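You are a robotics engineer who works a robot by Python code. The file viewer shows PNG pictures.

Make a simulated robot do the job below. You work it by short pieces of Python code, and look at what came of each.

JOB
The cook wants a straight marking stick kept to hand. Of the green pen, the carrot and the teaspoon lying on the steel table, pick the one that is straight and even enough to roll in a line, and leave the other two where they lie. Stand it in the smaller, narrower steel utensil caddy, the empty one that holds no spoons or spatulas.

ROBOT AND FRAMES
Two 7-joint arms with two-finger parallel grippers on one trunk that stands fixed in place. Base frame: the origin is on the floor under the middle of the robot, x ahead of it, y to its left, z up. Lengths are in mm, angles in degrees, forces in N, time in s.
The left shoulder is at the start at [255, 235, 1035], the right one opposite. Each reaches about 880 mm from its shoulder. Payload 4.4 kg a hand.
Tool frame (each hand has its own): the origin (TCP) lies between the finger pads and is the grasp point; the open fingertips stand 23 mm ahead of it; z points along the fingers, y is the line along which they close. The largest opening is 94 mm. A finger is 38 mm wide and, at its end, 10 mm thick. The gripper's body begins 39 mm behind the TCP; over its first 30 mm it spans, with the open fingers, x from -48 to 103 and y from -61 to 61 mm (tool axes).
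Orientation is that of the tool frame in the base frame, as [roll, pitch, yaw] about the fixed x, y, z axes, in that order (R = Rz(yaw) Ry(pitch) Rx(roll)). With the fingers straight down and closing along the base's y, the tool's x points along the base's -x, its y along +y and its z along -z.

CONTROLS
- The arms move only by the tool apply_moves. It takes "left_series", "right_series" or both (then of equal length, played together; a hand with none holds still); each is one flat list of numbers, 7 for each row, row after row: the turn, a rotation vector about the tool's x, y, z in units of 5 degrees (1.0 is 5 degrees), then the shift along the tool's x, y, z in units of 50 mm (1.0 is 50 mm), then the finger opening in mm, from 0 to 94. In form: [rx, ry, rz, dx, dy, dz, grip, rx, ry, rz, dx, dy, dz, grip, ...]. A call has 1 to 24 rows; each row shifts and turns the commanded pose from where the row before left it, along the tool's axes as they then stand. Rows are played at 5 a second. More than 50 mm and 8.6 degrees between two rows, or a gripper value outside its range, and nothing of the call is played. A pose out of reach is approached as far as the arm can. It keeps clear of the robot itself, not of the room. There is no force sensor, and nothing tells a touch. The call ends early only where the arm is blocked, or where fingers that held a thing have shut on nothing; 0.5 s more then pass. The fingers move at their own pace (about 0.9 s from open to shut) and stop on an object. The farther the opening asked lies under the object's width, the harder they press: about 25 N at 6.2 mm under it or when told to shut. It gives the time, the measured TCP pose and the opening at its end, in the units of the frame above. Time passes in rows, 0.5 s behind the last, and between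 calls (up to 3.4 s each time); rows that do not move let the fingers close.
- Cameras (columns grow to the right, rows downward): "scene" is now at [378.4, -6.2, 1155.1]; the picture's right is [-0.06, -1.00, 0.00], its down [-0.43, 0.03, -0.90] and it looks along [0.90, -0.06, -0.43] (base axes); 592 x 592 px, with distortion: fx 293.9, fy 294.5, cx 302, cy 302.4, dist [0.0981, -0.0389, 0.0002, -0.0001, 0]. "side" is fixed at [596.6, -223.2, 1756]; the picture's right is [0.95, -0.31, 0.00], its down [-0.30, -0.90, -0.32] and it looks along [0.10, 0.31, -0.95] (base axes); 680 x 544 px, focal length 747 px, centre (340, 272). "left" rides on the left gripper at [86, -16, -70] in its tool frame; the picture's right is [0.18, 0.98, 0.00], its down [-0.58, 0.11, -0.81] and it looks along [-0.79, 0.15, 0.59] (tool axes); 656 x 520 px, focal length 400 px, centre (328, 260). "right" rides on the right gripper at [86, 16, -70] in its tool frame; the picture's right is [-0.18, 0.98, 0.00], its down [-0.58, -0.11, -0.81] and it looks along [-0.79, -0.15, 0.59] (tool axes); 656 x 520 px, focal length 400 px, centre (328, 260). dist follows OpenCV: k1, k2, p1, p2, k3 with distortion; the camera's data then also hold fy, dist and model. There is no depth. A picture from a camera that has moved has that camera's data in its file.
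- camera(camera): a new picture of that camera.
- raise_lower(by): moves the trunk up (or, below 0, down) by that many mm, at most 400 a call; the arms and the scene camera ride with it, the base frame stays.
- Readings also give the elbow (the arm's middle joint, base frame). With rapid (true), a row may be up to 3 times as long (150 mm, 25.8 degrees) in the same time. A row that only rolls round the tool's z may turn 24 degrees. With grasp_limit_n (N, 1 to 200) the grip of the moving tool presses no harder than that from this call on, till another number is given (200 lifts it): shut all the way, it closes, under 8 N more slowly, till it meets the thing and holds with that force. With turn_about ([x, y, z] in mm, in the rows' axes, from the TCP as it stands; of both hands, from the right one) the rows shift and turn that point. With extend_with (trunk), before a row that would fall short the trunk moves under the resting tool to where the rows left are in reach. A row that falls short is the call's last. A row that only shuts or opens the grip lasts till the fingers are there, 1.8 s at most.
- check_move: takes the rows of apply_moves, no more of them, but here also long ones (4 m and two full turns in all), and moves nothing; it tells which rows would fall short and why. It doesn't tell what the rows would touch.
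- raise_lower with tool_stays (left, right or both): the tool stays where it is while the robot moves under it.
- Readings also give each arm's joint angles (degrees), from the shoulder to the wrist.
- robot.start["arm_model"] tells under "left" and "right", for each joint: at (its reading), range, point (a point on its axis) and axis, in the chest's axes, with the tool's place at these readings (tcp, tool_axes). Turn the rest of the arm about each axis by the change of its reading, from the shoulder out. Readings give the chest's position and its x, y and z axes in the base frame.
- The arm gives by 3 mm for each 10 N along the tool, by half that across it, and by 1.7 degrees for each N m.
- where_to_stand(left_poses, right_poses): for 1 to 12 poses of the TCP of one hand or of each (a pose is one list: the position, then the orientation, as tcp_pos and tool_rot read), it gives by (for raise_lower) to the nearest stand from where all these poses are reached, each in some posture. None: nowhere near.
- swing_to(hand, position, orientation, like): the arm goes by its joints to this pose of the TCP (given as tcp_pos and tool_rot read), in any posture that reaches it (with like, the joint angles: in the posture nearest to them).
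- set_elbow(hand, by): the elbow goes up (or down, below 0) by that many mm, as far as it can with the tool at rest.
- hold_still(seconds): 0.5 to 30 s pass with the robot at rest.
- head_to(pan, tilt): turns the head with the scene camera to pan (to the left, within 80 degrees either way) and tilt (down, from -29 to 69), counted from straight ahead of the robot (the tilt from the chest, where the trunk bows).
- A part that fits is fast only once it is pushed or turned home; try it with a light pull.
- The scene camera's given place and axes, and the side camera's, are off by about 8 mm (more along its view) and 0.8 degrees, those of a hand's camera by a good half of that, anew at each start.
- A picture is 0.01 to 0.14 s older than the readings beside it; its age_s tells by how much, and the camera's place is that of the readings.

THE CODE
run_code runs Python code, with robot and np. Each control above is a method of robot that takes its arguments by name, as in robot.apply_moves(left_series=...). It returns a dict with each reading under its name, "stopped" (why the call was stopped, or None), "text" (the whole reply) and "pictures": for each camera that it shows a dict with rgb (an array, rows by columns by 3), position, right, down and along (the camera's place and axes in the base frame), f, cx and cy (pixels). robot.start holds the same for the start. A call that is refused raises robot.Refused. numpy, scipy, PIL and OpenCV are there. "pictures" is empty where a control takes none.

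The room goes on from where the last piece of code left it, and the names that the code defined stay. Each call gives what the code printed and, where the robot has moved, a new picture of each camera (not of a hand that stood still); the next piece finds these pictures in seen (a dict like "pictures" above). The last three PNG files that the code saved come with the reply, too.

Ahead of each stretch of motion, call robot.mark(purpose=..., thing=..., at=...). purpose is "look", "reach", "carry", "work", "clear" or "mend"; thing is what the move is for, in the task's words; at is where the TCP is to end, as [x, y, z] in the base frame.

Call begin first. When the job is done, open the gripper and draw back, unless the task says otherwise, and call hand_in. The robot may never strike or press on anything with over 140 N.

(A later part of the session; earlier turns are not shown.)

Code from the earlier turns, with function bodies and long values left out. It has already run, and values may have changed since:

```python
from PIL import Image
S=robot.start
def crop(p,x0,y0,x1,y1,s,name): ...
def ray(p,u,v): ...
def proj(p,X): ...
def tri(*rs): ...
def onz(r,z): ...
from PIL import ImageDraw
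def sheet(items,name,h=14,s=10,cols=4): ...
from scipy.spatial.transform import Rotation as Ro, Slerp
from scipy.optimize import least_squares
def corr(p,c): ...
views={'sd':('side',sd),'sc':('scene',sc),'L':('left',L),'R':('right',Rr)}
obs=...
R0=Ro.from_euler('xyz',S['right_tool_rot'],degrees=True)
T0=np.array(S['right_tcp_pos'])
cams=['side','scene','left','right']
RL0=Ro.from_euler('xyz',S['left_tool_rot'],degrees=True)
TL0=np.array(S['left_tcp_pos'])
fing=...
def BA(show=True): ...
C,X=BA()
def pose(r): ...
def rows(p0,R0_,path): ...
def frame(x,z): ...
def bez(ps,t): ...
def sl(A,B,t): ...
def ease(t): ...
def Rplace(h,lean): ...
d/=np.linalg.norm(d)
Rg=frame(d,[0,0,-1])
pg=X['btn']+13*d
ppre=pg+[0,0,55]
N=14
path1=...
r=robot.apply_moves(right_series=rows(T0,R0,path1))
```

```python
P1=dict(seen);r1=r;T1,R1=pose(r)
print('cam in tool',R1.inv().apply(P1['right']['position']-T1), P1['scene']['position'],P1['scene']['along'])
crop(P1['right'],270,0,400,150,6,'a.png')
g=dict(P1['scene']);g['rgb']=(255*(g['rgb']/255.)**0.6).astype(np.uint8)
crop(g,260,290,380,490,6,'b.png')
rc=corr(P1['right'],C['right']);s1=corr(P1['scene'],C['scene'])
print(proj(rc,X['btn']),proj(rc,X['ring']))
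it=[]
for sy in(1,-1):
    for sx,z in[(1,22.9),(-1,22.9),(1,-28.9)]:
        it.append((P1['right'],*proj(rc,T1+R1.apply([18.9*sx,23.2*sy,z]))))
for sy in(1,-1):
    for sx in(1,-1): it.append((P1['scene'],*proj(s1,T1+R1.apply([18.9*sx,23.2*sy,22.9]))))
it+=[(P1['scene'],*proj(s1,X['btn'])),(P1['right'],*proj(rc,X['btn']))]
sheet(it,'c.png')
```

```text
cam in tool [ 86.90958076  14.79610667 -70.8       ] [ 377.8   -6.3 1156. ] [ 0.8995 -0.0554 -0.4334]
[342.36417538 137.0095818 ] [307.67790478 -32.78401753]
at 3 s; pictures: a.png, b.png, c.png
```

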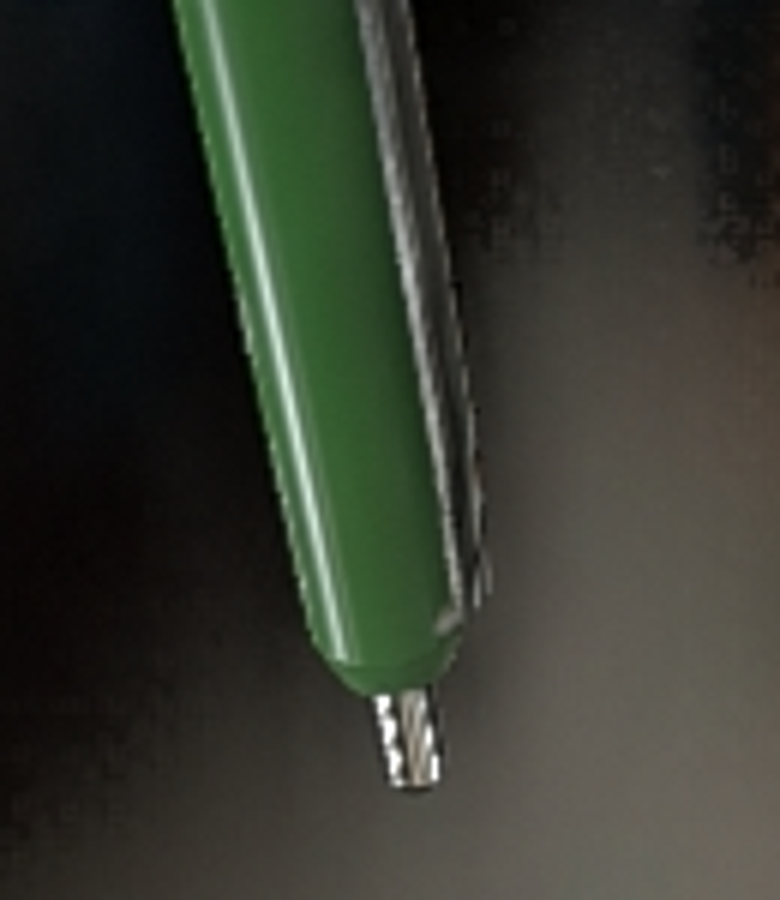

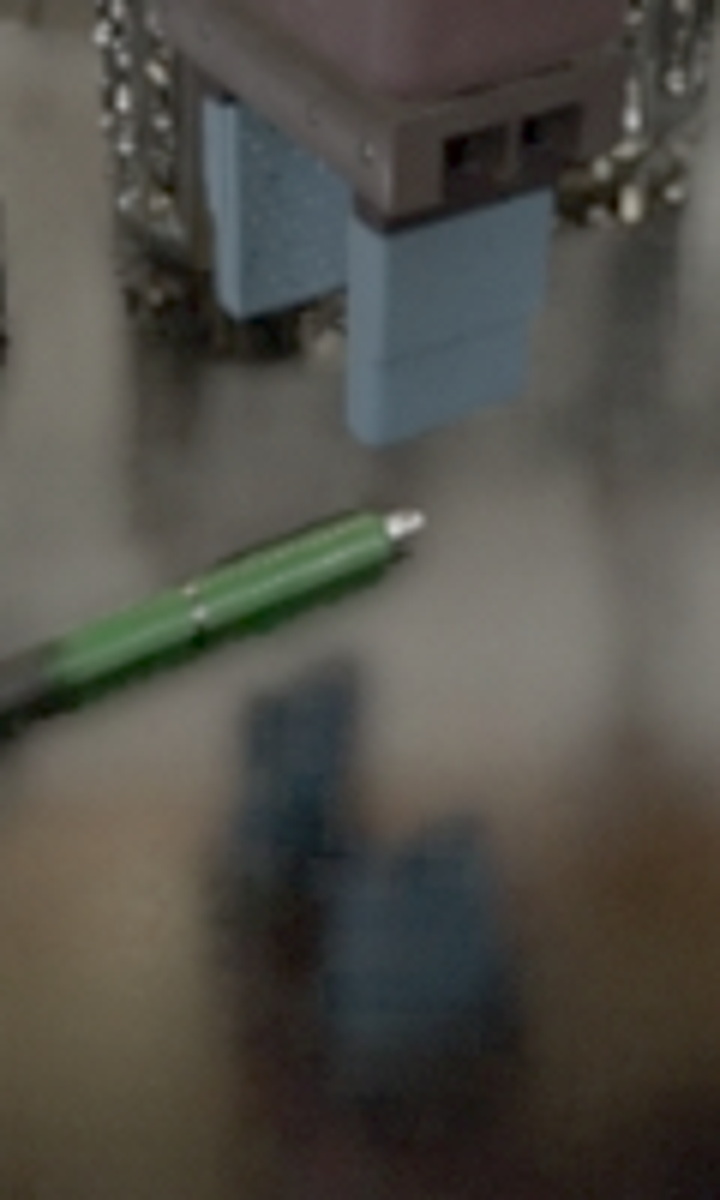

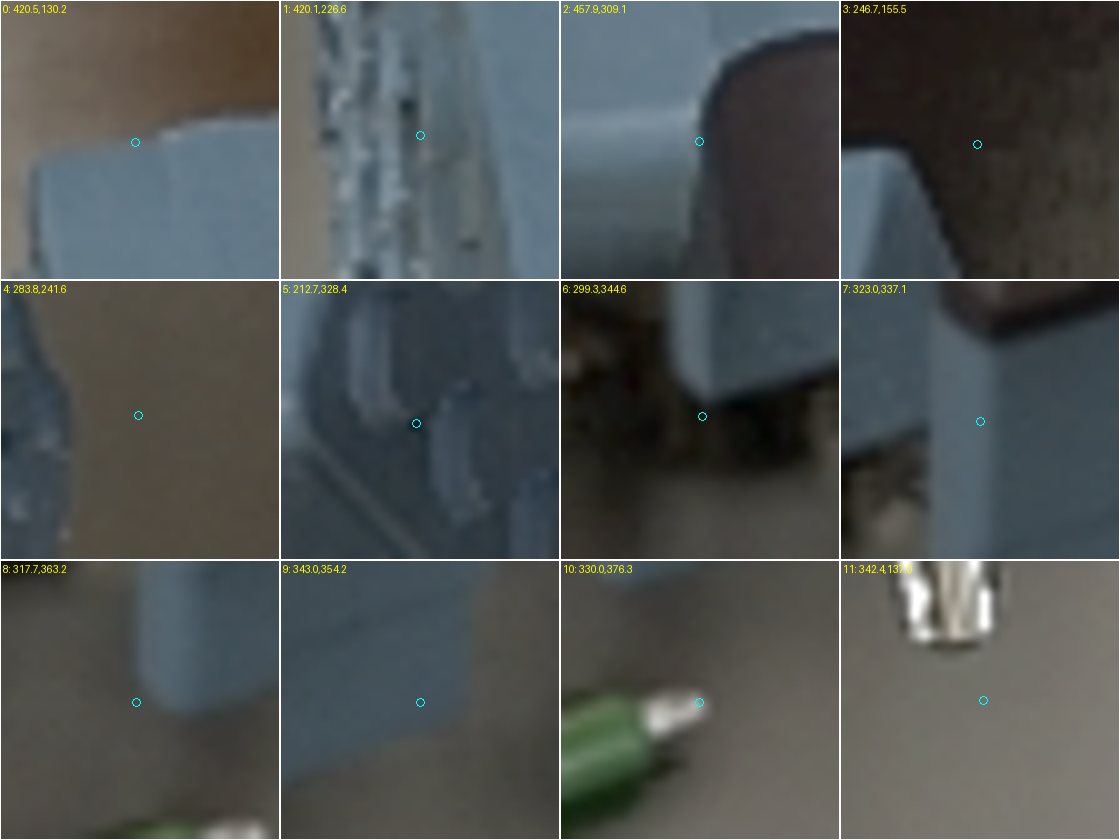

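```python
views['R1']=('right',P1['right']);views['sc1']=('scene',P1['scene'])
obs['btn']['R1']=(339.3,130.0);obs['btn']['sc1']=(330.5,376.5);obs['ring']['sc1']=(292.8,391.2)
hand={'R':(T0,R0),'L':(TL0,RL0),'R1':(T1,R1)}
F=[(k,k,uv,sx,sy,t,47.0) for k,uv,sx,sy,t in fing]
F+=[('R1','R1',uv,sx,sy,t,22.0) for uv,sx,sy,t in [((410.3,131.5),1,1,1),((442,309),1,1,0),((239.2,155.7),1,-1,1),((277.3,240),-1,-1,1),((200.7,329),1,-1,0)]]
F+=[('sc1','R1',(300,343.3),1,1,1,22.0),('sc1','R1',(318,362),1,-1,1,22.0)]
def BA(show=True):
    names=list(obs);vk=list(views);hk=list(hand);a=28;b=a+3*len(vk);c_=b+3*len(hk)
    X0=np.concatenate([tri(*[ray(views[k][1],*uv) for k,uv in obs[n].items()])[0] for n in names])
    def unpack(x):
        C={c:x[6*i:6*i+6] for i,c in enumerate(cams)};X=dict(zip(names,x[c_:].reshape(-1,3)))
        V={k:corr(p,C[c]) for k,(c,p) in views.items()}
        for k,e in zip(vk,x[a:b].reshape(-1,3)): V[k]['position']=V[k]['position']+e
        H={k:hand[k][0]+e for k,e in zip(hk,x[b:c_].reshape(-1,3))}
        return C,X,V,H
    def res(x):
        C,X,V,H=unpack(x);hw,ho,zt,zb=x[24:28];r=[]
        for n in names:
            for k,uv in obs[n].items(): r+=list((proj(V[k],X[n])-uv)/(1.5 if n.startswith('spat') or k=='R1' else 0.7))
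        for c in cams:
            s=1 if c in('side','scene') else .55
            r+=list(C[c]/(s*np.array([4.6,4.6,8,.46,.46,.46])))
        r+=[(X['tip'][2]-X['btn'][2])/1.0,(X['ring'][2]-X['btn'][2])/.7,(X['ring'][2]-3-X['send'][2])/3]
        r+=[(hw-19)/.5,(ho-.5)/1,(zt-23)/1]+list(x[a:c_]/.8)
        for k,h,uv,sx,sy,t,o in F:
            r+=list((proj(V[k],H[h]+hand[h][1].apply([sx*hw,sy*(o+ho),zt if t else zb]))-uv)/1.0)
        return np.array(r)
    s=least_squares(res,np.concatenate([np.zeros(24),[19,0,23,-33],np.zeros(c_-a),X0]))
    sig=np.sqrt(np.diag(np.linalg.inv(s.jac.T@s.jac)));C,X,V,H=unpack(s.x)
    if show:
        print('cost',s.cost,s.x[24:28].round(1),H)
        for c in cams: print(c,C[c].round(2))
        for n,sg in zip(names,sig[c_:].reshape(-1,3)): print(n,X[n].round(1),sg.round(1))
    return C,X,V,H
C,X,V,H=BA()
for n in('btn','ring','tip'): print(n,R1.inv().apply(X[n]-H['R1']).round(1))
z=X['btn'][2]
for uv in [(270+172/6,0),(270+412/6,0),(270+305/6,630/6),(270+463/6,630/6),(270+492/6,590/6),(270+385/6,665/6)]:
    print(R1.inv().apply(onz(ray(V['R1'],*uv),z)-H['R1']).round(1))
# mirror image of the finger tips for table heights
for zt in(876,880,884):
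    for c in([-19,23,23],[19,23,23],[-19,-23,23]):
        q=H['R1']+R1.apply(c);q[2]=2*zt-q[2];print(zt,((proj(V['sc1'],q)-[260,290])*6).round(),end=' ')
    q=X['btn'].copy();q[2]=2*zt-q[2];print('btn',((proj(V['sc1'],q)-[260,290])*6).round(),((proj(V['R'],q)-[420,170])*5).round(),end=' ')
    q=X['tip'].copy();q[2]=2*zt-q[2];print('tip',((proj(V['L'],q)-[0,70])*7).round())
```

```text
cost 25.131763145197805 [ 18.6   0.7  22.7 -28.5] {'R': array([ 434.09993388, -148.64713493, 1144.31206674]), 'L': array([ 528.428186  ,  223.86665187, 1113.249037  ]), 'R1': array([709.78969969, -46.11929759, 959.32504038])}
side [ 0.08 -0.15 -4.96 -0.34 -0.06 -0.12]
scene [-2.48 -3.44 13.35  0.39 -0.44  0.15]
left [ 3.22  1.58 -0.82  0.17 -0.01  0.17]
right [-0.84 -3.35  7.33  0.04 -0.01 -0.47]
tip [653.4  67.9 884.7] [1.2 0.9 1.6]
ring [689.7  -7.5 885.5] [1.1 0.9 1.5]
btn [716.4 -60.  885.1] [0.9 0.8 1.5]
ctip [674.8 170.3 881.6] [1.6 1.  2.1]
send [ 545.4 -168.4  883.2] [1.2 0.9 2. ]
bowl [ 654.8 -169.5  884.1] [1.3 1.  1.9]
knob [ 824.5   89.8 1092.5] [1.9 1.4 2. ]
spout [ 746.9  287.  1058.4] [2.1 2.  2.2]
spatL [ 863.  -148.6 1199.7] [2.2 1.8 2.6]
spatR [ 839.7 -213.4 1184.3] [2.1 1.8 2.6]
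rim [ 879.9  -30.3 1006.3] [1.8 1.3 2.3]
btn [-15.4  -0.2  74.3]
ring [43.5 -1.1 73.8]
tip [127.2  -0.7  74.6]
[33.8 -5.2 74.3]
[31.7  7.  74.3]
[-2.5 -5.4 74.3]
[-4.3  4.5 74.3]
[-1.8  6.7 74.3]
[-5.8 -0.8 74.3]
876 [373. 680.] 876 [244. 736.] 876 [479. 807.] btn [418. 581.] [128. 166.] tip [800. 114.]
880 [373. 655.] 880 [244. 711.] 880 [480. 782.] btn [419. 553.] [133. 191.] tip [779. 151.]
884 [374. 631.] 884 [243. 686.] 884 [482. 756.] btn [420. 526.] [139. 215.] tip [757. 189.]
at 3 s; pictures: none, as the robot has not moved
```

```python
pg=T1+R1.apply([-1.5,0.5,55.6])
path=[(T1+(pg-T1)*t,R1,g) for t,g in[(.3,40),(.62,35),(.87,30),(1,30)]]
robot.mark(purpose="reach",thing="green pen",at=[float(v) for v in pg])
r=robot.apply_moves(right_series=rows(T1,R1,path+[(pg,R1,0)]),grasp_limit_n=18)
print(pg);print(r['text'])
```

```text
[711.20695374 -46.9290055  903.3       ]
t: 6.0
left_tcp_pos: [528.4, 224.2, 1113.6]
left_tool_rot: [179.9, 0.0, 180.0]
left_gripper_width: 94.2
left_joint angles: [125.0, 84.9, -34.1, 129.9, 127.1, -115.2, 85.8]
left_elbow: [479.2, 525.3, 1113.5]
right_tcp_pos: [712.1, -49.4, 904.9]
right_tool_rot: [-179.9, 0.0, 116.0]
right_gripper_width: 9.0
right_joint angles: [129.7, 56.5, -77.5, 104.1, -85.0, 89.2, -39.5]
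right_elbow: [601.7, -377.2, 1072.0]
right joints allow a turn about the tool's z of: [210.0, -130.0]
trunk travel left (down, up): [-47.0, 342.0]
chest position: [204.8, 0.1, 1036.3]
chest axes: [[0.7387, 0.0, -0.6741], [0.0, 1.0, 0.0], [0.6741, 0.0, 0.7387]]
head pan, tilt: [-3.5, 25.7]
at 6 s; pictures: scene, right, side
```

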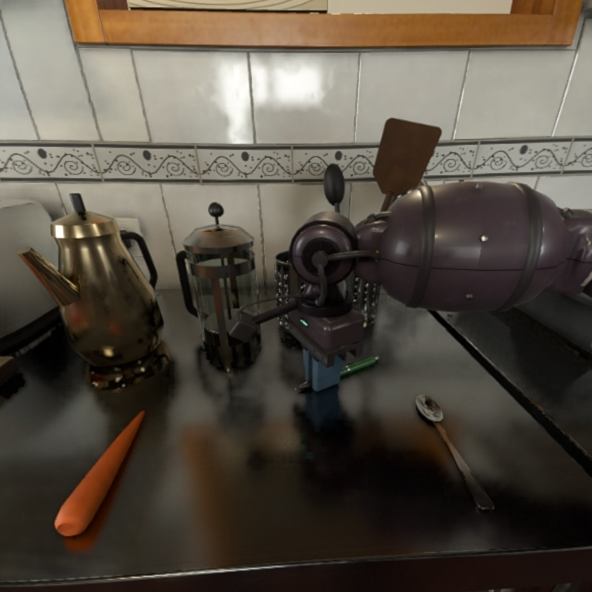

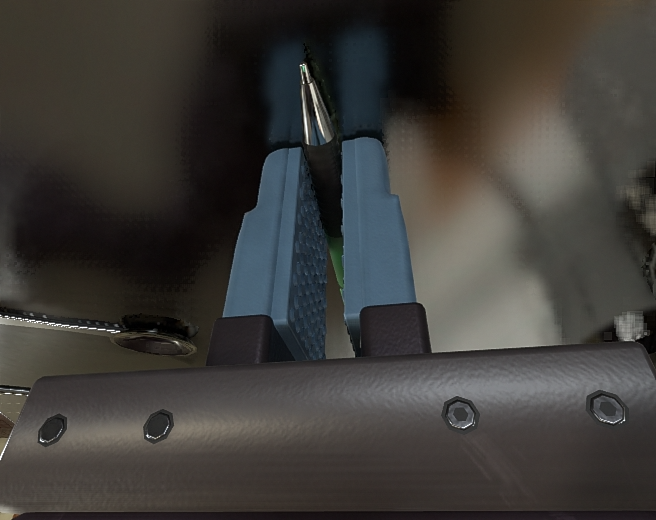

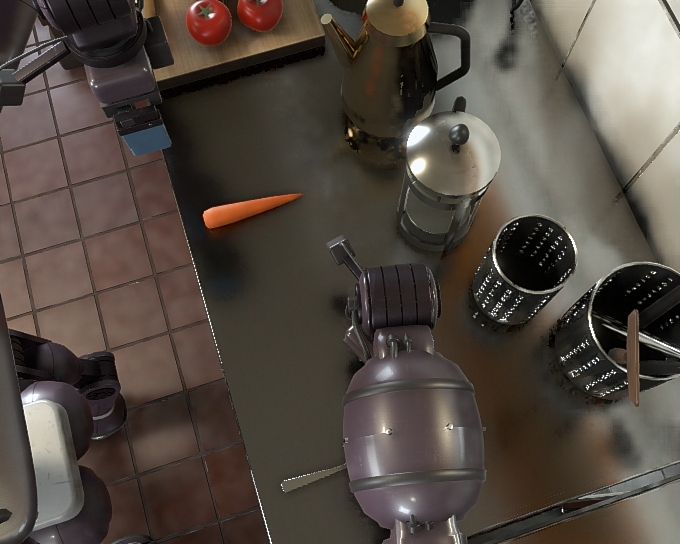

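```python
P2=dict(seen);r2=r;T2,R2=pose(r)
def gam(p,e=.6):
    g=dict(p);g['rgb']=(255*(g['rgb']/255.)**e).astype(np.uint8);return g
crop(gam(P2['right']),240,20,420,330,4,'a.png')
crop(gam(P2['scene']),280,330,400,430,8,'b.png')
rc=corr(P2['right'],C['right']);s2=corr(P2['scene'],C['scene'])
print('cam in tool',R2.inv().apply(P2['right']['position']-T2))
print(tri(ray(rc,303,64),ray(s2,294,391)))
for nm,q in [('tip',onz(ray(rc,303,64),885)),('tip',onz(ray(s2,294,391),885)),('btn',onz(ray(s2,379.5,358.5),885))]:
    print(nm,q.round(1),R2.inv().apply(q-T2).round(1))
c=robot.camera(camera='right');print(c['text'])
crop(gam(c['pictures']['right']),240,20,420,330,4,'c.png')
```

```text
cam in tool [ 86.37691986  15.08289734 -69.3264302 ]
(array([693.4, -10.9, 883.9]), [1.9, 1.9])
tip [694.1 -12.3 885. ] [41.3  0.1 19.9]
tip [690.5  -9.3 885. ] [45.5 -1.8 19.9]
btn [ 752.7 -139.9  885. ] [-99.2  -3.1  19.9]
taken
at 6 s; pictures: a.png, b.png, c.png
```

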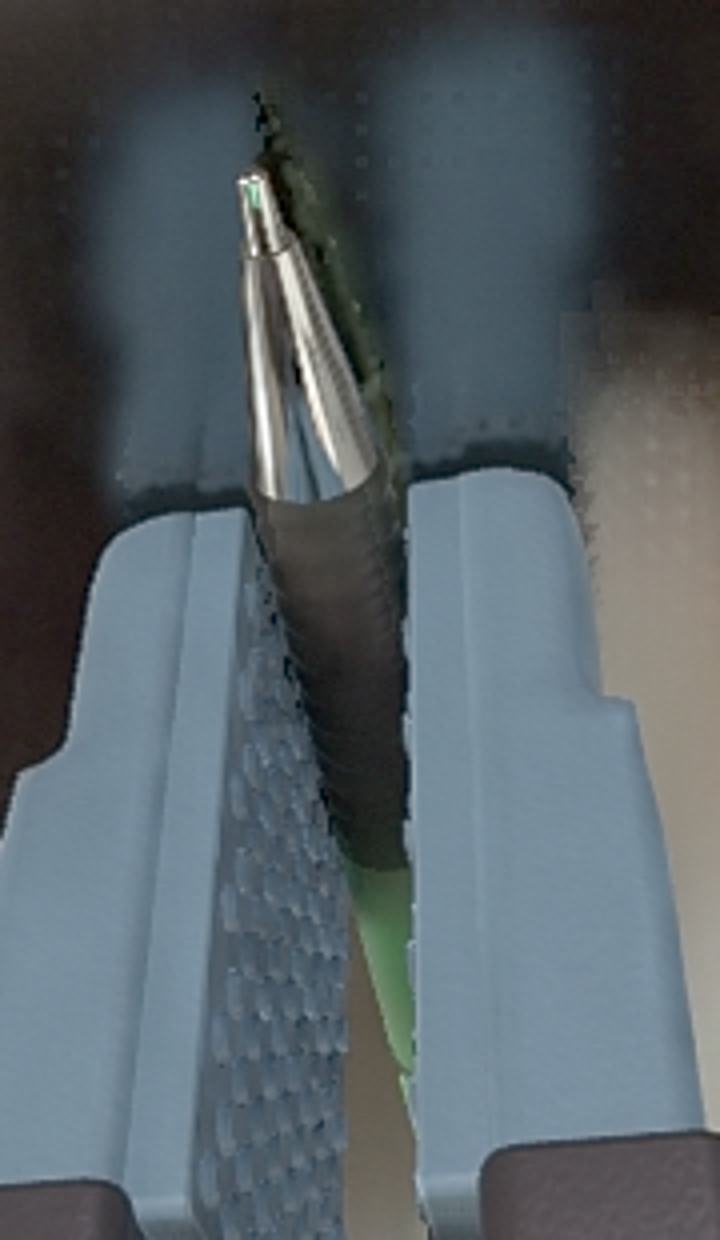

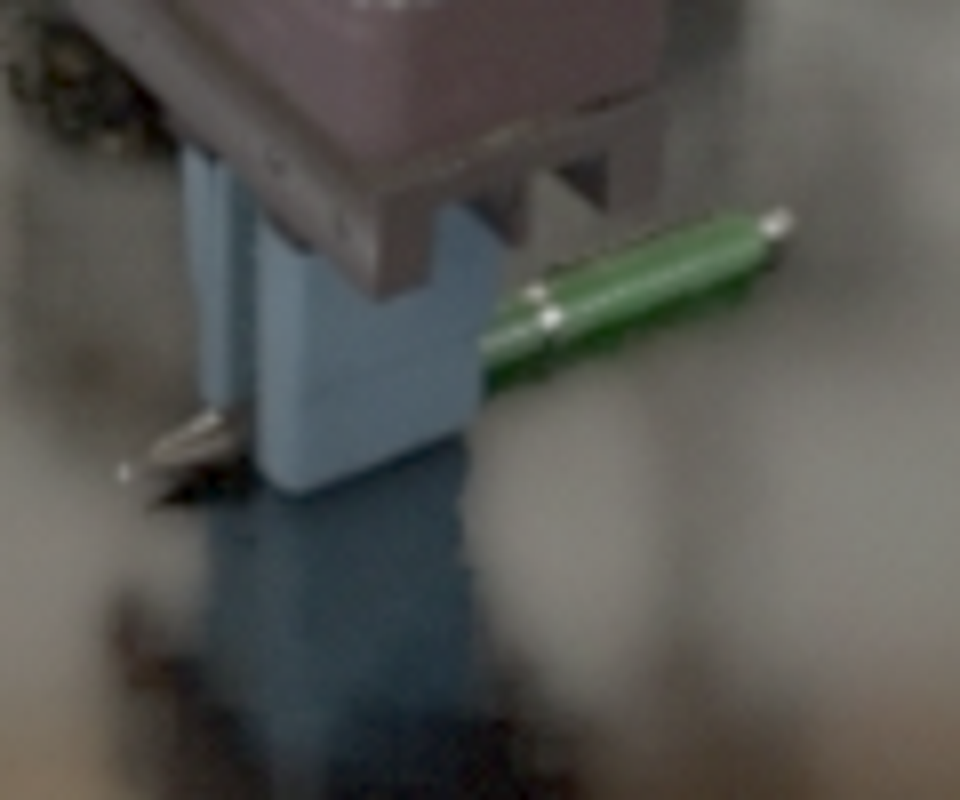

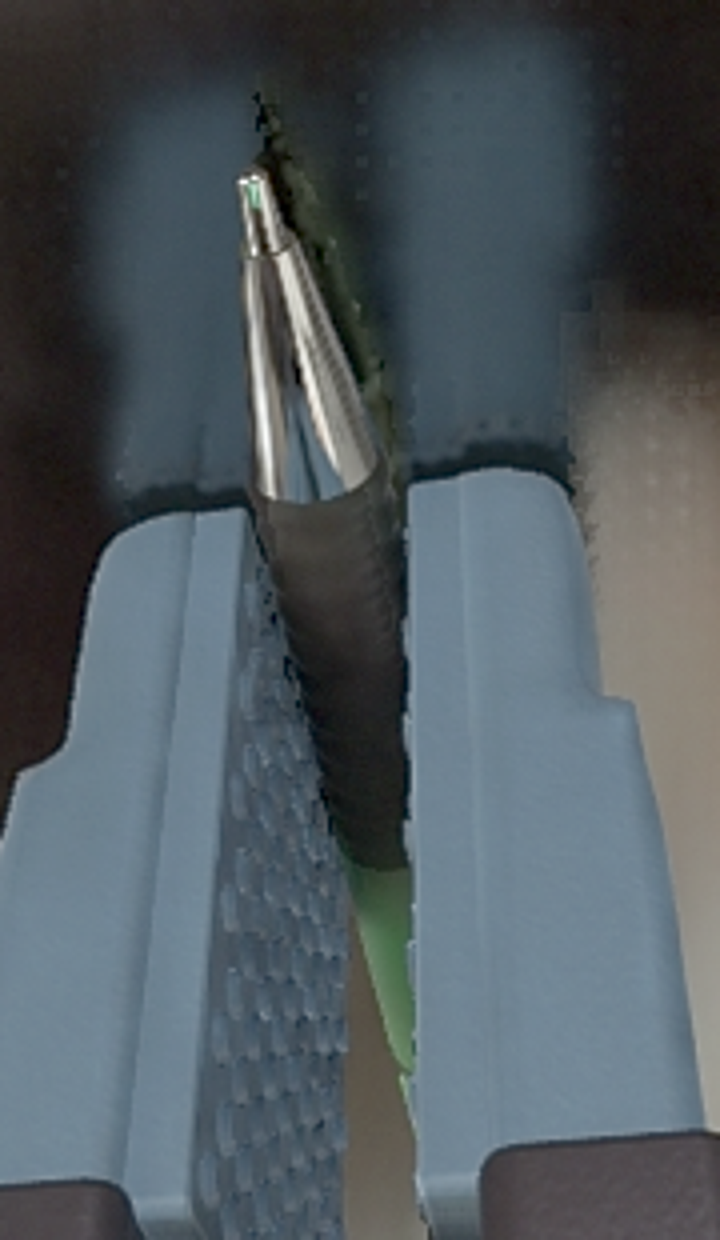

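```python
sdc,scc=V['sd'],V['sc']
rim=X['rim'].copy()
pts=np.array([onz(ray(sdc,*uv),rim[2]) for uv in [(450+256/6,190+380/6),(450+767/6,190+385/6),(450+512/6,190+146/6),(450+530/6,190+622/6)]])
print(pts.round(1),np.linalg.norm(pts-rim,axis=1))
print('big',tri(ray(sdc,648,322),ray(scc,352.5,243.5)))
for uv in[(183,243),(254,241)]: 
    o,dd=ray(scc,*uv);t=((X['knob']-o)[:2]@dd[:2])/(dd[:2]@dd[:2]);print('lid edge',(o+t*dd).round())
def box(x,y,z,n=7): return np.array(np.meshgrid(np.linspace(*x,n),np.linspace(*y,n),np.linspace(*z,n))).reshape(3,-1).T
def model(w):
    return {'fing':np.vstack([box((-19,19),(-w/2-10,w/2+10),(3,23)),box((-19,19),(-w/2-16,w/2+16),(-39,3),15)]),
            'body':box((-48,103),(-61,61),(-110,-39),21),'pen':box((-100,42),(-5,5),(14,24),15)}
def clear(p,R,w=10):
    out={}
    for k,m in model(w).items():
        Q=p+R.apply(m);rr=np.linalg.norm(Q[:,:2]-rim[:2],axis=1)
        cad=np.hypot(np.maximum(abs(rr-43.5)-1.5,0),np.maximum(Q[:,2]-rim[2],0)).min()
        cyl=lambda c,r_,h:np.hypot(np.maximum(np.linalg.norm(Q[:,:2]-c,axis=1)-r_,0),np.maximum(Q[:,2]-h,0)).min()
        out[k]=[int(v) for v in(cad,min(cyl(X['knob'][:2],55,1070),cyl(X['knob'][:2],12,1105)),cyl([950,-137],62,1012),cyl([853,-180],38,1200),Q[:,2].min()-880)]
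    return out
h,l=20,25
f=np.array([np.cos(np.radians(h)),np.sin(np.radians(h)),0])
Rp=Rplace(h,l)*Ro.from_euler('z',180,degrees=True)
pend=rim+[0,0,16];pab=rim+10*f+[0,0,122]
plift=T2+[0,0,45]
N=18
def carry(p0,Ra):
    return [(bez([p0,p0+[0,0,130],[790,-50,1160],pab+[0,0,35]-10*f,pab],ease(i/N)),sl(Ra,Rp,min(1,ease(i/N)*.5+.5*i/N)),0) for i in range(1,N+1)]
path2=carry(plift,R2)
for q,Q,g in path2: print(q.round(),clear(q,Q))
print(clear((pab+pend)/2,Rp),clear(pend,Rp,22))
rw=rows(T2,R2,[(plift,R2,0)]+path2+[(pend,Rp,0)]);a_=np.array(rw).reshape(-1,7)
print((np.linalg.norm(a_[:,:3],axis=1)*5).round(1),(np.linalg.norm(a_[:,3:6],axis=1)*50).round())
print(robot.check_move(right_series=rw)['text'])
```

```text
[[ 836.7  -15.4 1006.3]
 [ 923.2  -44.6 1006.3]
 [ 897.8   12.3 1006.3]
 [ 865.6  -72.4 1006.3]] [45.69903797 45.63360277 46.2444656  44.4578547 ]
big (array([ 961.8, -135.8, 1007.5]), [0.6, 0.6])
lid edge [ 808.  137. 1051.]
lid edge [ 830.   43. 1048.]
[713. -49. 966.] {'fing': [98, 96, 162, 127, 62], 'body': [57, 41, 113, 86, 121], 'pen': [111, 101, 132, 67, 58]}
[714. -49. 986.] {'fing': [97, 94, 161, 124, 80], 'body': [63, 35, 112, 78, 136], 'pen': [111, 96, 136, 70, 73]}
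[ 718.  -49. 1008.] {'fing': [94, 91, 157, 120, 101], 'body': [74, 27, 114, 71, 152], 'pen': [108, 89, 138, 72, 90]}
[ 725.  -49. 1031.] {'fing': [92, 87, 152, 115, 122], 'body': [90, 33, 119, 63, 170], 'pen': [102, 80, 138, 72, 107]}
[ 734.  -49. 1054.] {'fing': [86, 80, 148, 108, 144], 'body': [106, 58, 126, 55, 187], 'pen': [95, 70, 135, 70, 124]}
[ 746.  -48. 1075.] {'fing': [85, 72, 142, 100, 164], 'body': [123, 72, 134, 48, 203], 'pen': [91, 59, 130, 66, 140]}
[ 760.  -47. 1095.] {'fing': [87, 67, 138, 91, 183], 'body': [137, 93, 141, 39, 216], 'pen': [90, 52, 123, 61, 154]}
[ 777.  -45. 1112.] {'fing': [91, 67, 134, 83, 199], 'body': [147, 108, 147, 31, 228], 'pen': [90, 56, 116, 55, 165]}
[ 794.  -43. 1126.] {'fing': [97, 67, 131, 75, 213], 'body': [151, 116, 150, 22, 237], 'pen': [88, 65, 108, 50, 172]}
[ 812.  -41. 1136.] {'fing': [101, 71, 129, 69, 223], 'body': [150, 118, 151, 16, 242], 'pen': [83, 74, 99, 47, 177]}
[ 829.  -39. 1143.] {'fing': [104, 75, 127, 66, 230], 'body': [145, 113, 149, 11, 245], 'pen': [74, 81, 91, 47, 179]}
[ 845.  -36. 1146.] {'fing': [107, 77, 125, 65, 233], 'body': [138, 105, 145, 8, 245], 'pen': [62, 84, 82, 51, 178]}
[ 859.  -34. 1147.] {'fing': [110, 77, 122, 66, 235], 'body': [130, 93, 138, 8, 243], 'pen': [52, 84, 75, 58, 175]}
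[ 870.  -31. 1145.] {'fing': [110, 76, 118, 69, 234], 'body': [122, 80, 130, 11, 239], 'pen': [44, 83, 69, 66, 170]}
[ 878.  -30. 1142.] {'fing': [108, 75, 114, 72, 231], 'body': [114, 67, 121, 15, 235], 'pen': [38, 80, 65, 76, 164]}
[ 884.  -28. 1137.] {'fing': [104, 75, 109, 75, 228], 'body': [107, 56, 111, 20, 230], 'pen': [35, 77, 63, 85, 158]}
[ 888.  -27. 1133.] {'fing': [99, 72, 105, 78, 224], 'body': [100, 47, 103, 26, 225], 'pen': [34, 75, 63, 93, 152]}
[ 889.  -27. 1128.] {'fing': [96, 69, 101, 80, 221], 'body': [94, 39, 96, 32, 221], 'pen': [33, 71, 65, 100, 147]}
{'fing': [46, 55, 60, 78, 168], 'body': [42, 21, 54, 32, 168], 'pen': [16, 71, 60, 98, 94]} {'fing': [8, 49, 39, 71, 115], 'body': [5, 16, 35, 32, 115], 'pen': [12, 71, 57, 96, 41]}
[0.  4.9 5.3 5.7 6.1 6.4 6.6 6.8 6.9 6.9 6.9 6.9 6.8 6.6 6.4 6.1 5.7 5.3
 4.9 0. ] [ 45.  16.  20.  22.  24.  25.  25.  24.  24.  22.  21.  19.  16.  14.
  11.   9.   7.   6.   5. 106.]
every row is in reach
at 6 s; pictures: scene, side
```

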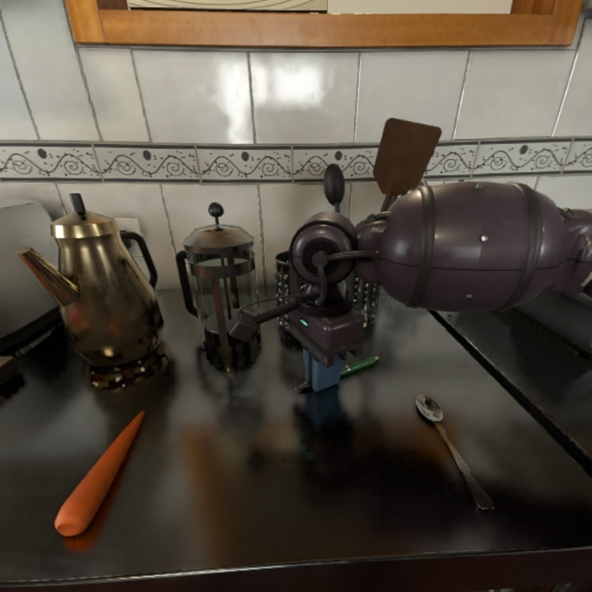

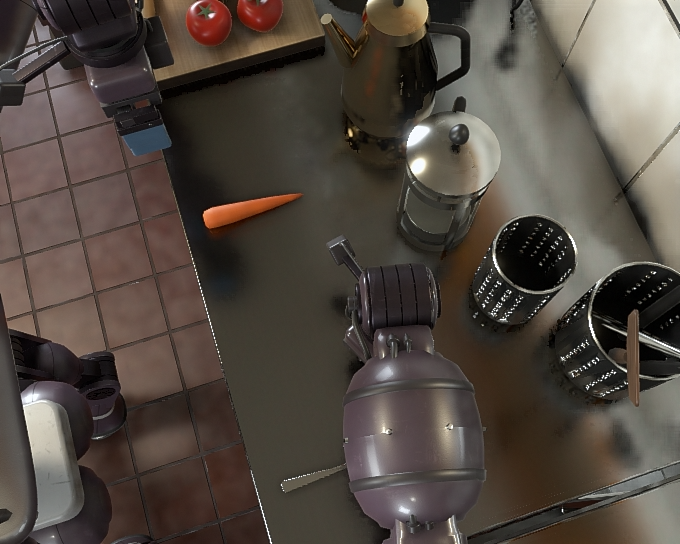

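```python
Z180=Ro.from_euler('z',180,degrees=True)
def ramp(t,a,b): return ease(float(np.clip((t-a)/(b-a),0,1)))
def ramp2(t,a,b):
    u=float(np.clip((t-a)/(b-a),0,1));return .7*u+.3*(3*u*u-2*u**3)
N=20
def carry(p0,Ra):
    h0=Ra.as_euler('xyz',degrees=True)[2];out=[]
    for i in range(1,N+1):
        t=i/N
        out.append((bez([p0,p0+[-5,0,110],[715,-40,1130],[800,-35,1160],pab+[0,0,30]-10*f,pab],t**1.1),Rplace(h0+(h-h0)*ramp2(t,0,.75),90+(l-90)*ramp2(t,.1,1))*Z180,0))
    return out
path2=carry(plift,R2)
for q,Q,g in path2:
    w=q+Q.apply([0,0,-162]);e=np.array([600,-375,1100]);sp=np.array([853,-180])
    fa=min(np.linalg.norm((w+(e-w)*s)[:2]-sp) for s in np.linspace(0,1,20))-38-70
    print(q.round(),w.round(),int(fa),clear(q,Q))
rw=rows(T2,R2,[(plift,R2,0)]+path2+[(pend,Rp,0)]);a_=np.array(rw).reshape(-1,7)
print((np.linalg.norm(a_[:,:3],axis=1)*5).round(1),(np.linalg.norm(a_[:,3:6],axis=1)*50).round())
print(robot.check_move(right_series=rw)['text'])
```

```text
[711. -49. 970.] [ 711.  -49. 1132.] 68 {'fing': [99, 96, 163, 128, 66], 'body': [58, 39, 114, 89, 128], 'pen': [114, 102, 135, 70, 65]}
[711. -49. 991.] [ 711.  -49. 1153.] 68 {'fing': [101, 96, 164, 128, 88], 'body': [65, 30, 116, 85, 150], 'pen': [117, 99, 145, 77, 87]}
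[ 712.  -48. 1012.] [ 713.  -56. 1174.] 65 {'fing': [102, 94, 164, 125, 108], 'body': [76, 19, 120, 76, 168], 'pen': [118, 93, 154, 86, 103]}
[ 714.  -47. 1032.] [ 715.  -63. 1193.] 62 {'fing': [103, 92, 164, 123, 127], 'body': [88, 15, 127, 69, 186], 'pen': [116, 87, 163, 95, 118]}
[ 718.  -46. 1051.] [ 716.  -72. 1211.] 58 {'fing': [103, 90, 165, 120, 145], 'body': [102, 35, 135, 64, 201], 'pen': [113, 79, 170, 103, 131]}
[ 723.  -45. 1068.] [ 716.  -80. 1226.] 55 {'fing': [102, 85, 166, 116, 161], 'body': [115, 54, 144, 61, 215], 'pen': [110, 70, 174, 110, 142]}
[ 730.  -44. 1084.] [ 716.  -87. 1239.] 53 {'fing': [102, 80, 167, 113, 176], 'body': [129, 72, 152, 61, 227], 'pen': [109, 62, 175, 116, 152]}
[ 739.  -42. 1098.] [ 715.  -93. 1250.] 52 {'fing': [104, 76, 164, 109, 189], 'body': [141, 89, 159, 63, 238], 'pen': [110, 57, 173, 119, 160]}
[ 750.  -41. 1111.] [ 714.  -96. 1258.] 52 {'fing': [107, 73, 161, 105, 201], 'body': [151, 102, 165, 63, 246], 'pen': [111, 58, 170, 119, 167]}
[ 763.  -39. 1121.] [ 713.  -98. 1264.] 52 {'fing': [108, 70, 157, 101, 211], 'body': [158, 113, 168, 60, 252], 'pen': [111, 64, 165, 116, 172]}
[ 776.  -38. 1130.] [ 713.  -97. 1267.] 53 {'fing': [108, 70, 153, 97, 220], 'body': [162, 119, 170, 57, 257], 'pen': [109, 72, 159, 113, 176]}
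[ 791.  -36. 1137.] [ 713.  -94. 1267.] 53 {'fing': [108, 73, 147, 93, 227], 'body': [161, 119, 169, 53, 259], 'pen': [104, 77, 152, 109, 178]}
[ 807.  -35. 1142.] [ 715.  -88. 1265.] 53 {'fing': [108, 72, 141, 89, 232], 'body': [157, 112, 165, 49, 260], 'pen': [94, 78, 143, 105, 178]}
[ 822.  -34. 1146.] [ 719.  -82. 1261.] 53 {'fing': [109, 70, 136, 86, 236], 'body': [150, 99, 160, 46, 259], 'pen': [81, 75, 133, 102, 178]}
[ 838.  -32. 1147.] [ 724.  -74. 1254.] 52 {'fing': [111, 70, 130, 84, 237], 'body': [142, 85, 153, 44, 257], 'pen': [66, 71, 121, 100, 176]}
[ 852.  -31. 1147.] [ 732.  -75. 1246.] 45 {'fing': [112, 71, 124, 81, 238], 'body': [133, 75, 141, 41, 252], 'pen': [52, 69, 106, 97, 173]}
[ 866.  -30. 1145.] [ 739.  -76. 1236.] 39 {'fing': [112, 73, 119, 79, 236], 'body': [123, 66, 130, 37, 247], 'pen': [42, 68, 92, 95, 168]}
[ 877.  -29. 1141.] [ 746.  -77. 1224.] 33 {'fing': [109, 74, 113, 79, 233], 'body': [114, 58, 118, 34, 239], 'pen': [37, 69, 81, 95, 163]}
[ 885.  -28. 1136.] [ 750.  -77. 1211.] 30 {'fing': [103, 73, 107, 79, 228], 'body': [105, 48, 107, 33, 231], 'pen': [36, 71, 71, 97, 155]}
[ 889.  -27. 1128.] [ 751.  -77. 1197.] 29 {'fing': [96, 69, 101, 80, 221], 'body': [94, 39, 96, 32, 221], 'pen': [33, 71, 65, 100, 147]}
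[0.  4.8 5.5 6.6 7.2 7.6 8.  8.2 8.3 8.3 8.2 8.  7.7 7.3 6.8 6.2 3.7 3.5
 3.3 3.  2.7 0. ] [ 45.  20.  21.  21.  20.  19.  18.  17.  17.  17.  16.  16.  16.  16.
  16.  16.  15.  13.  12.  10.   9. 106.]
every row is in reach
at 6 s; pictures: scene, side
```

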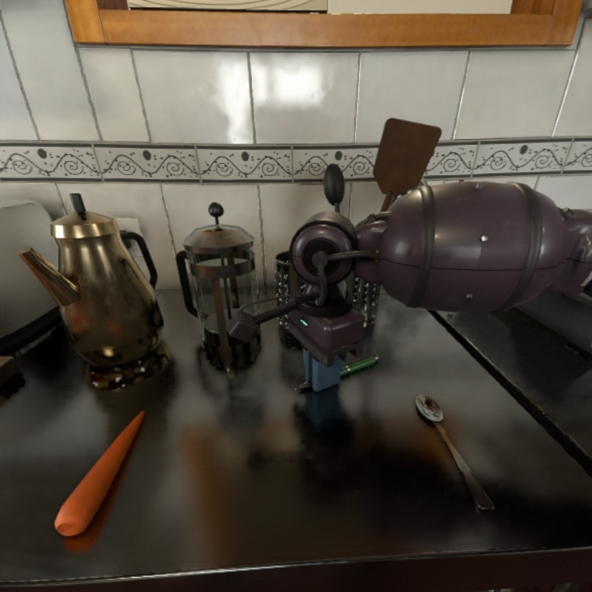

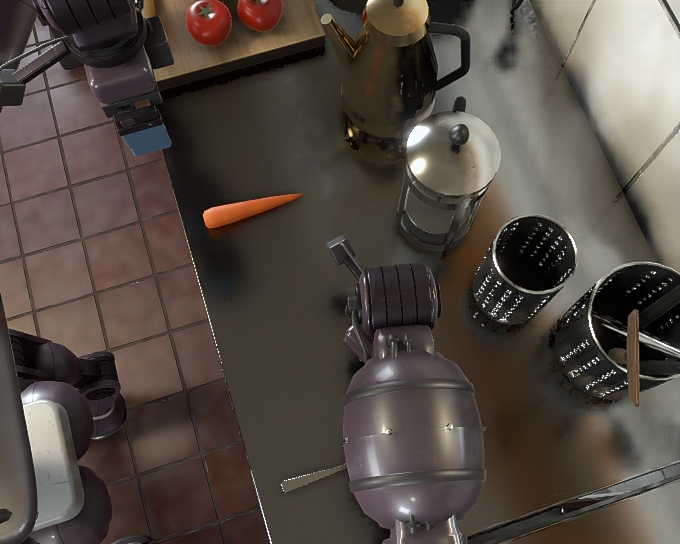

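```python
robot.mark(purpose="carry",thing="green pen",at=[float(v) for v in pend])
r=robot.apply_moves(right_series=rows(T2,R2,[(T2+[0,0,z],R2,0) for z in(8,25,45)]))
print(r['text'])
```

```text
t: 7.0
left_tcp_pos: [528.2, 224.2, 1113.7]
left_tool_rot: [179.9, 0.0, 180.0]
left_gripper_width: 94.2
left_joint angles: [125.0, 84.9, -34.1, 129.9, 127.1, -115.1, 85.8]
left_elbow: [479.2, 525.3, 1113.5]
right_tcp_pos: [713.3, -50.1, 952.6]
right_tool_rot: [-180.0, 0.0, 116.0]
right_gripper_width: 9.0
right_joint angles: [133.0, 57.0, -75.0, 102.9, -81.4, 93.1, -40.0]
right_elbow: [599.3, -375.6, 1091.4]
right joints allow a turn about the tool's z of: [210.0, -130.0]
trunk travel left (down, up): [-47.0, 342.0]
chest position: [204.5, 0.1, 1036.5]
chest axes: [[0.739, 0.0, -0.6737], [0.0, 1.0, 0.0], [0.6737, 0.0, 0.739]]
head pan, tilt: [-3.5, 25.7]
at 7 s; pictures: scene, right, side
```

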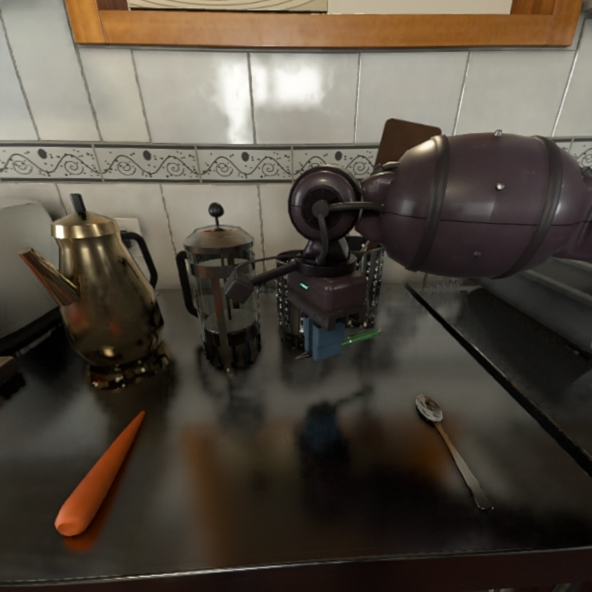

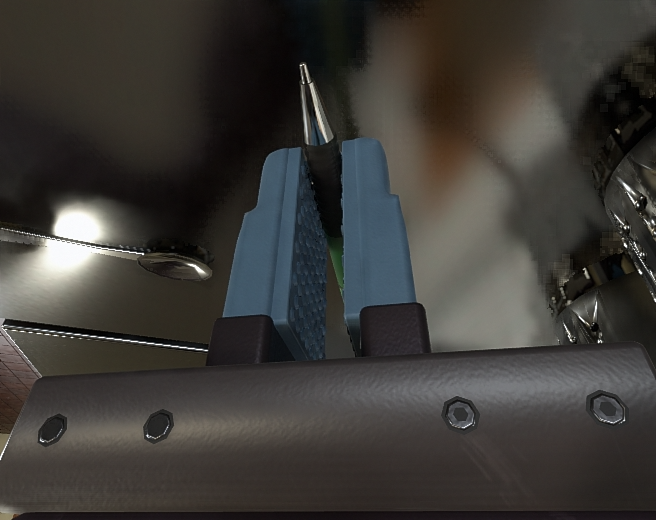

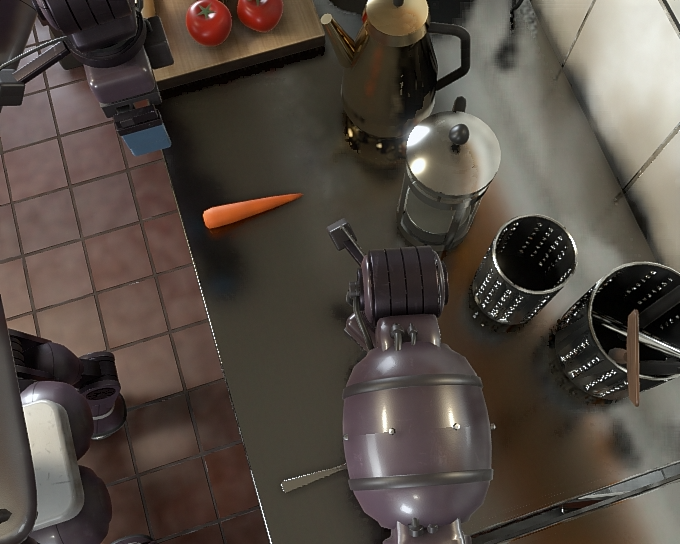

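```python
T3,R3=pose(r)
pab=rim+14*f+[0,0,118]
def carry(p0,Ra):
    h0=Ra.as_euler('xyz',degrees=True)[2];out=[]
    for i in range(1,N+1):
        t=i/N
        out.append((bez([p0,p0+[-30,0,115],[715,-40,1130],[800,-35,1160],pab+[0,0,30]-10*f,pab],t**1.1),Rplace(h0+(h-h0)*ramp2(t,0,.75),90+(l-90)*ramp2(t,.1,1))*Z180,0))
    return out
path2=carry(T3,R3)
m=np.min([list(clear(q,Q).values()) for q,Q,g in path2],axis=0);print(m)
rw=rows(T3,R3,path2)
ck=robot.check_move(right_series=rw)['text'];print(ck)
if m.min()>15 and 'every row' in ck:
    r=robot.apply_moves(right_series=rw);print(pab,r['text'])
```

```text
[[ 91  67  97  80  70]
 [ 61  23  91  32 132]
 [ 33  62  63  72  69]]
every row is in reach
[ 893.01100045  -25.48519901 1124.28917148] t: 11.6
left_tcp_pos: [528.2, 224.2, 1113.8]
left_tool_rot: [179.9, 0.0, 180.0]
left_gripper_width: 94.2
left_joint angles: [125.0, 84.9, -34.1, 129.9, 127.1, -115.2, 85.8]
left_elbow: [479.2, 525.3, 1113.5]
right_tcp_pos: [889.9, -25.1, 1120.1]
right_tool_rot: [179.6, -65.0, 20.4]
right_gripper_width: 9.0
right_joint angles: [140.3, 58.4, -75.6, 93.0, -128.8, 56.5, 60.0]
right_elbow: [590.7, -376.2, 1130.9]
right joints allow a turn about the tool's z of: [150.0, -250.0]
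trunk travel left (down, up): [-47.0, 342.0]
chest position: [204.6, -0.0, 1036.5]
chest axes: [[0.739, 0.0, -0.6737], [0.0, 1.0, 0.0001], [0.6737, 0.0, 0.739]]
head pan, tilt: [-3.5, 25.7]
at 12 s; pictures: scene, right, side
```

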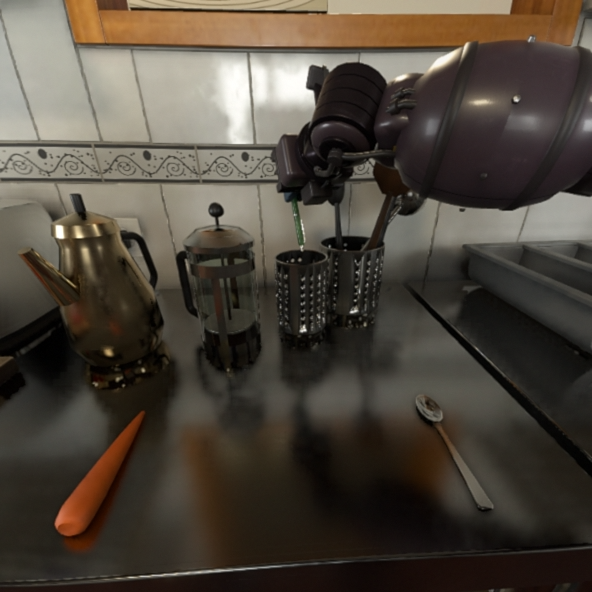

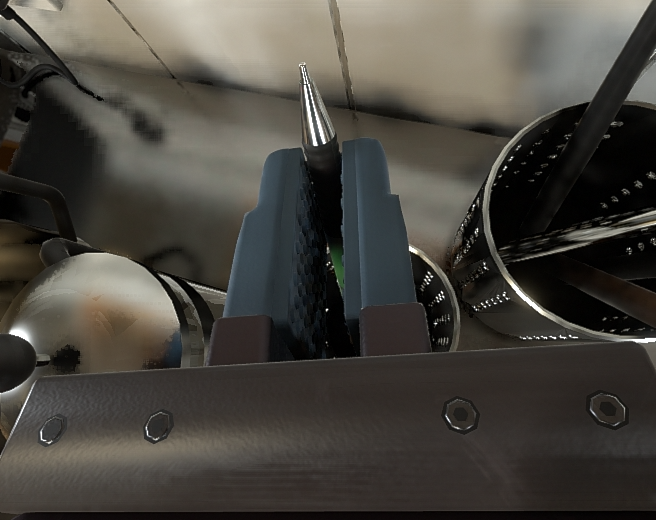

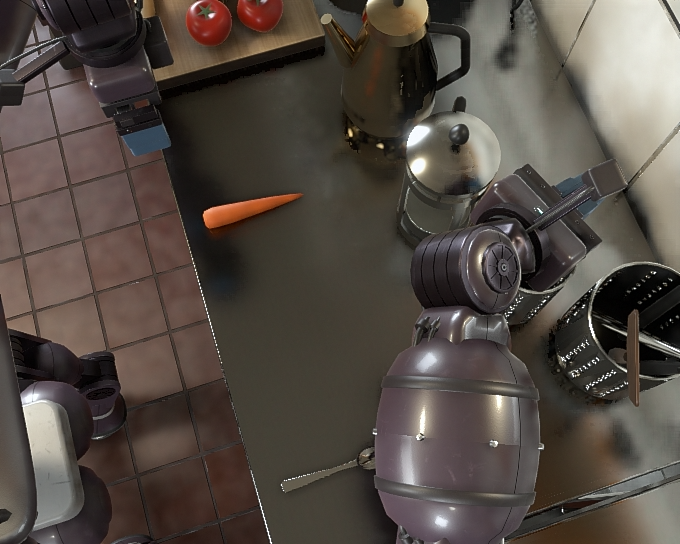

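```python
P4=dict(seen);T4,R4=pose(r)
def overlay(p,c,pts,box_,s,name):
    q=corr(p,c);x0,y0,x1,y1=box_
    im=Image.fromarray(gam(p,.7)['rgb']).crop(box_).resize(((x1-x0)*s,(y1-y0)*s),Image.BICUBIC);dr=ImageDraw.Draw(im)
    for P,col in pts:
        for w in P:
            u,v=(proj(q,w)-[x0,y0])*s;dr.ellipse((u-2,v-2,u+2,v+2),fill=col)
    im.save(name)
circ=[rim+45*np.array([np.cos(a),np.sin(a),0]) for a in np.linspace(0,2*np.pi,40)]
pen=[T4+R4.apply([x,0,19]) for x in(-100,-60,42)]
body=[T4+R4.apply([-48,y,z]) for y in(-61,-30,0,30,61) for z in(-39,-69)]
print(pen[0],rim,'cam in tool',R4.inv().apply(P4['right']['position']-T4))
overlay(P4['right'],C['right'],[(circ,'red'),(pen,'cyan')],(260,200,500,400),4,'a.png')
overlay(P4['scene'],C['scene'],[(circ,'red'),(pen,'cyan'),(body,'yellow')],(240,120,380,290),6,'b.png')
```

```text
[ 866.47444749  -33.95340467 1021.43967   ] [ 879.85530376  -30.27348102 1006.28917148] cam in tool [ 85.30214304  15.36883647 -69.91032297]
at 12 s; pictures: a.png, b.png
```

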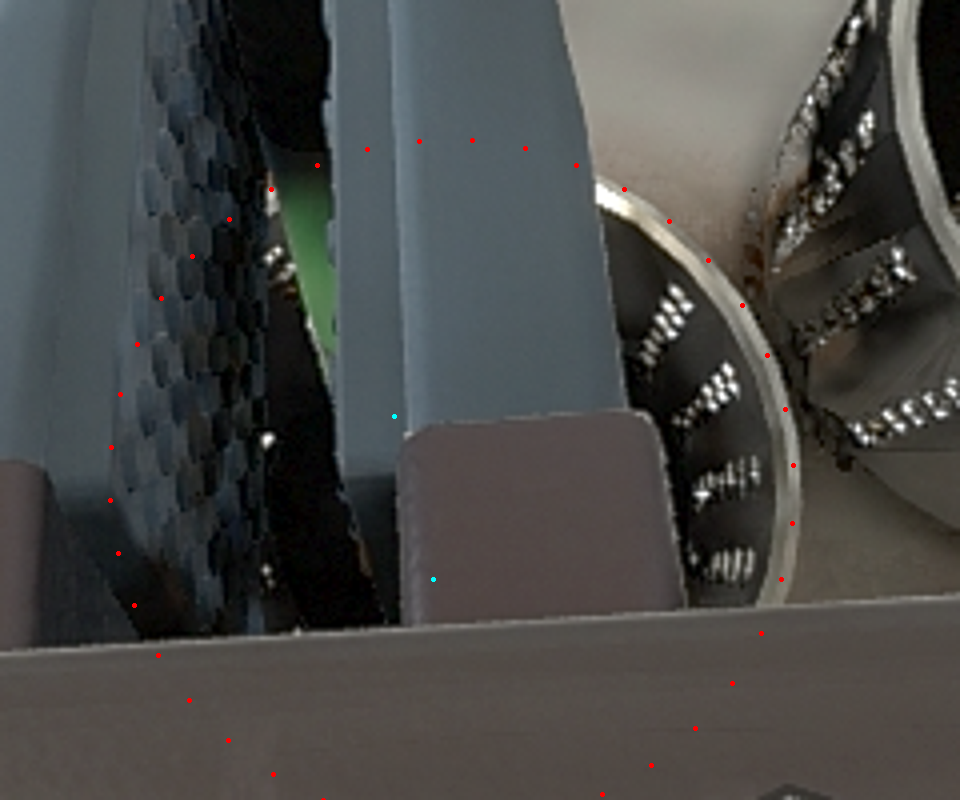

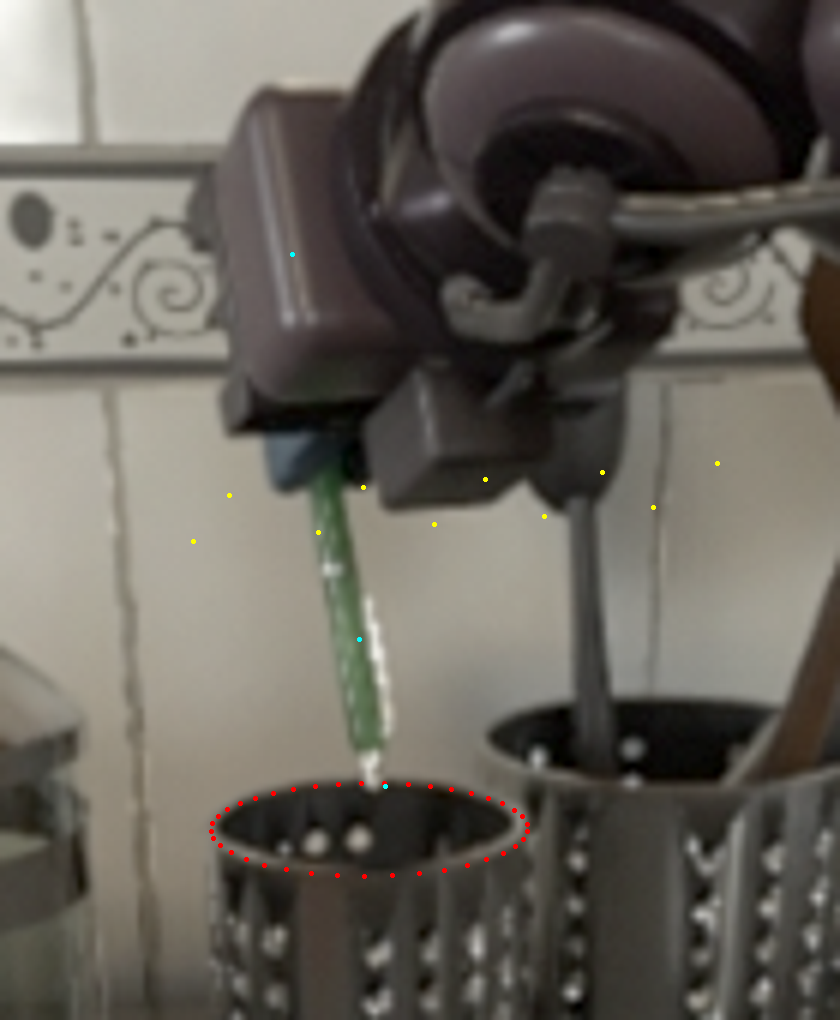

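```python
pend=rim+1*f+[0,0,17]
print(clear(pend,R4,22))
path=[(T4+(pend-T4)*t,R4,0) for t in(.1,.28,.48,.67,.83,.94,1)]
robot.mark(purpose="carry",thing="green pen",at=[float(v) for v in pend])
r=robot.apply_moves(right_series=rows(T4,R4,path));print(pend,r['text'])
```

```text
{'fing': [9, 49, 39, 71, 116], 'body': [4, 16, 35, 32, 116], 'pen': [12, 71, 57, 96, 42]}
[ 880.79499638  -29.93146088 1023.28917148] t: 13.5
left_tcp_pos: [528.2, 224.2, 1113.8]
left_tool_rot: [179.9, 0.0, 180.0]
left_gripper_width: 94.2
left_joint angles: [124.8, 85.0, -34.1, 129.9, 127.0, -115.1, 85.7]
left_elbow: [478.1, 527.0, 1113.0]
right_tcp_pos: [881.3, -29.5, 1024.4]
right_tool_rot: [179.6, -64.9, 20.5]
right_gripper_width: 9.0
right_joint angles: [131.2, 59.2, -76.8, 99.3, -141.0, 54.6, 69.0]
right_elbow: [595.9, -392.3, 1084.6]
right joints allow a turn about the tool's z of: [150.0, -280.0]
trunk travel left (down, up): [-47.0, 342.0]
chest position: [206.2, 0.2, 1038.4]
chest axes: [[0.7403, 0.0, -0.6723], [0.0, 1.0, 0.0], [0.6723, 0.0, 0.7403]]
head pan, tilt: [-3.5, 25.7]
at 14 s; pictures: scene, right, side
```

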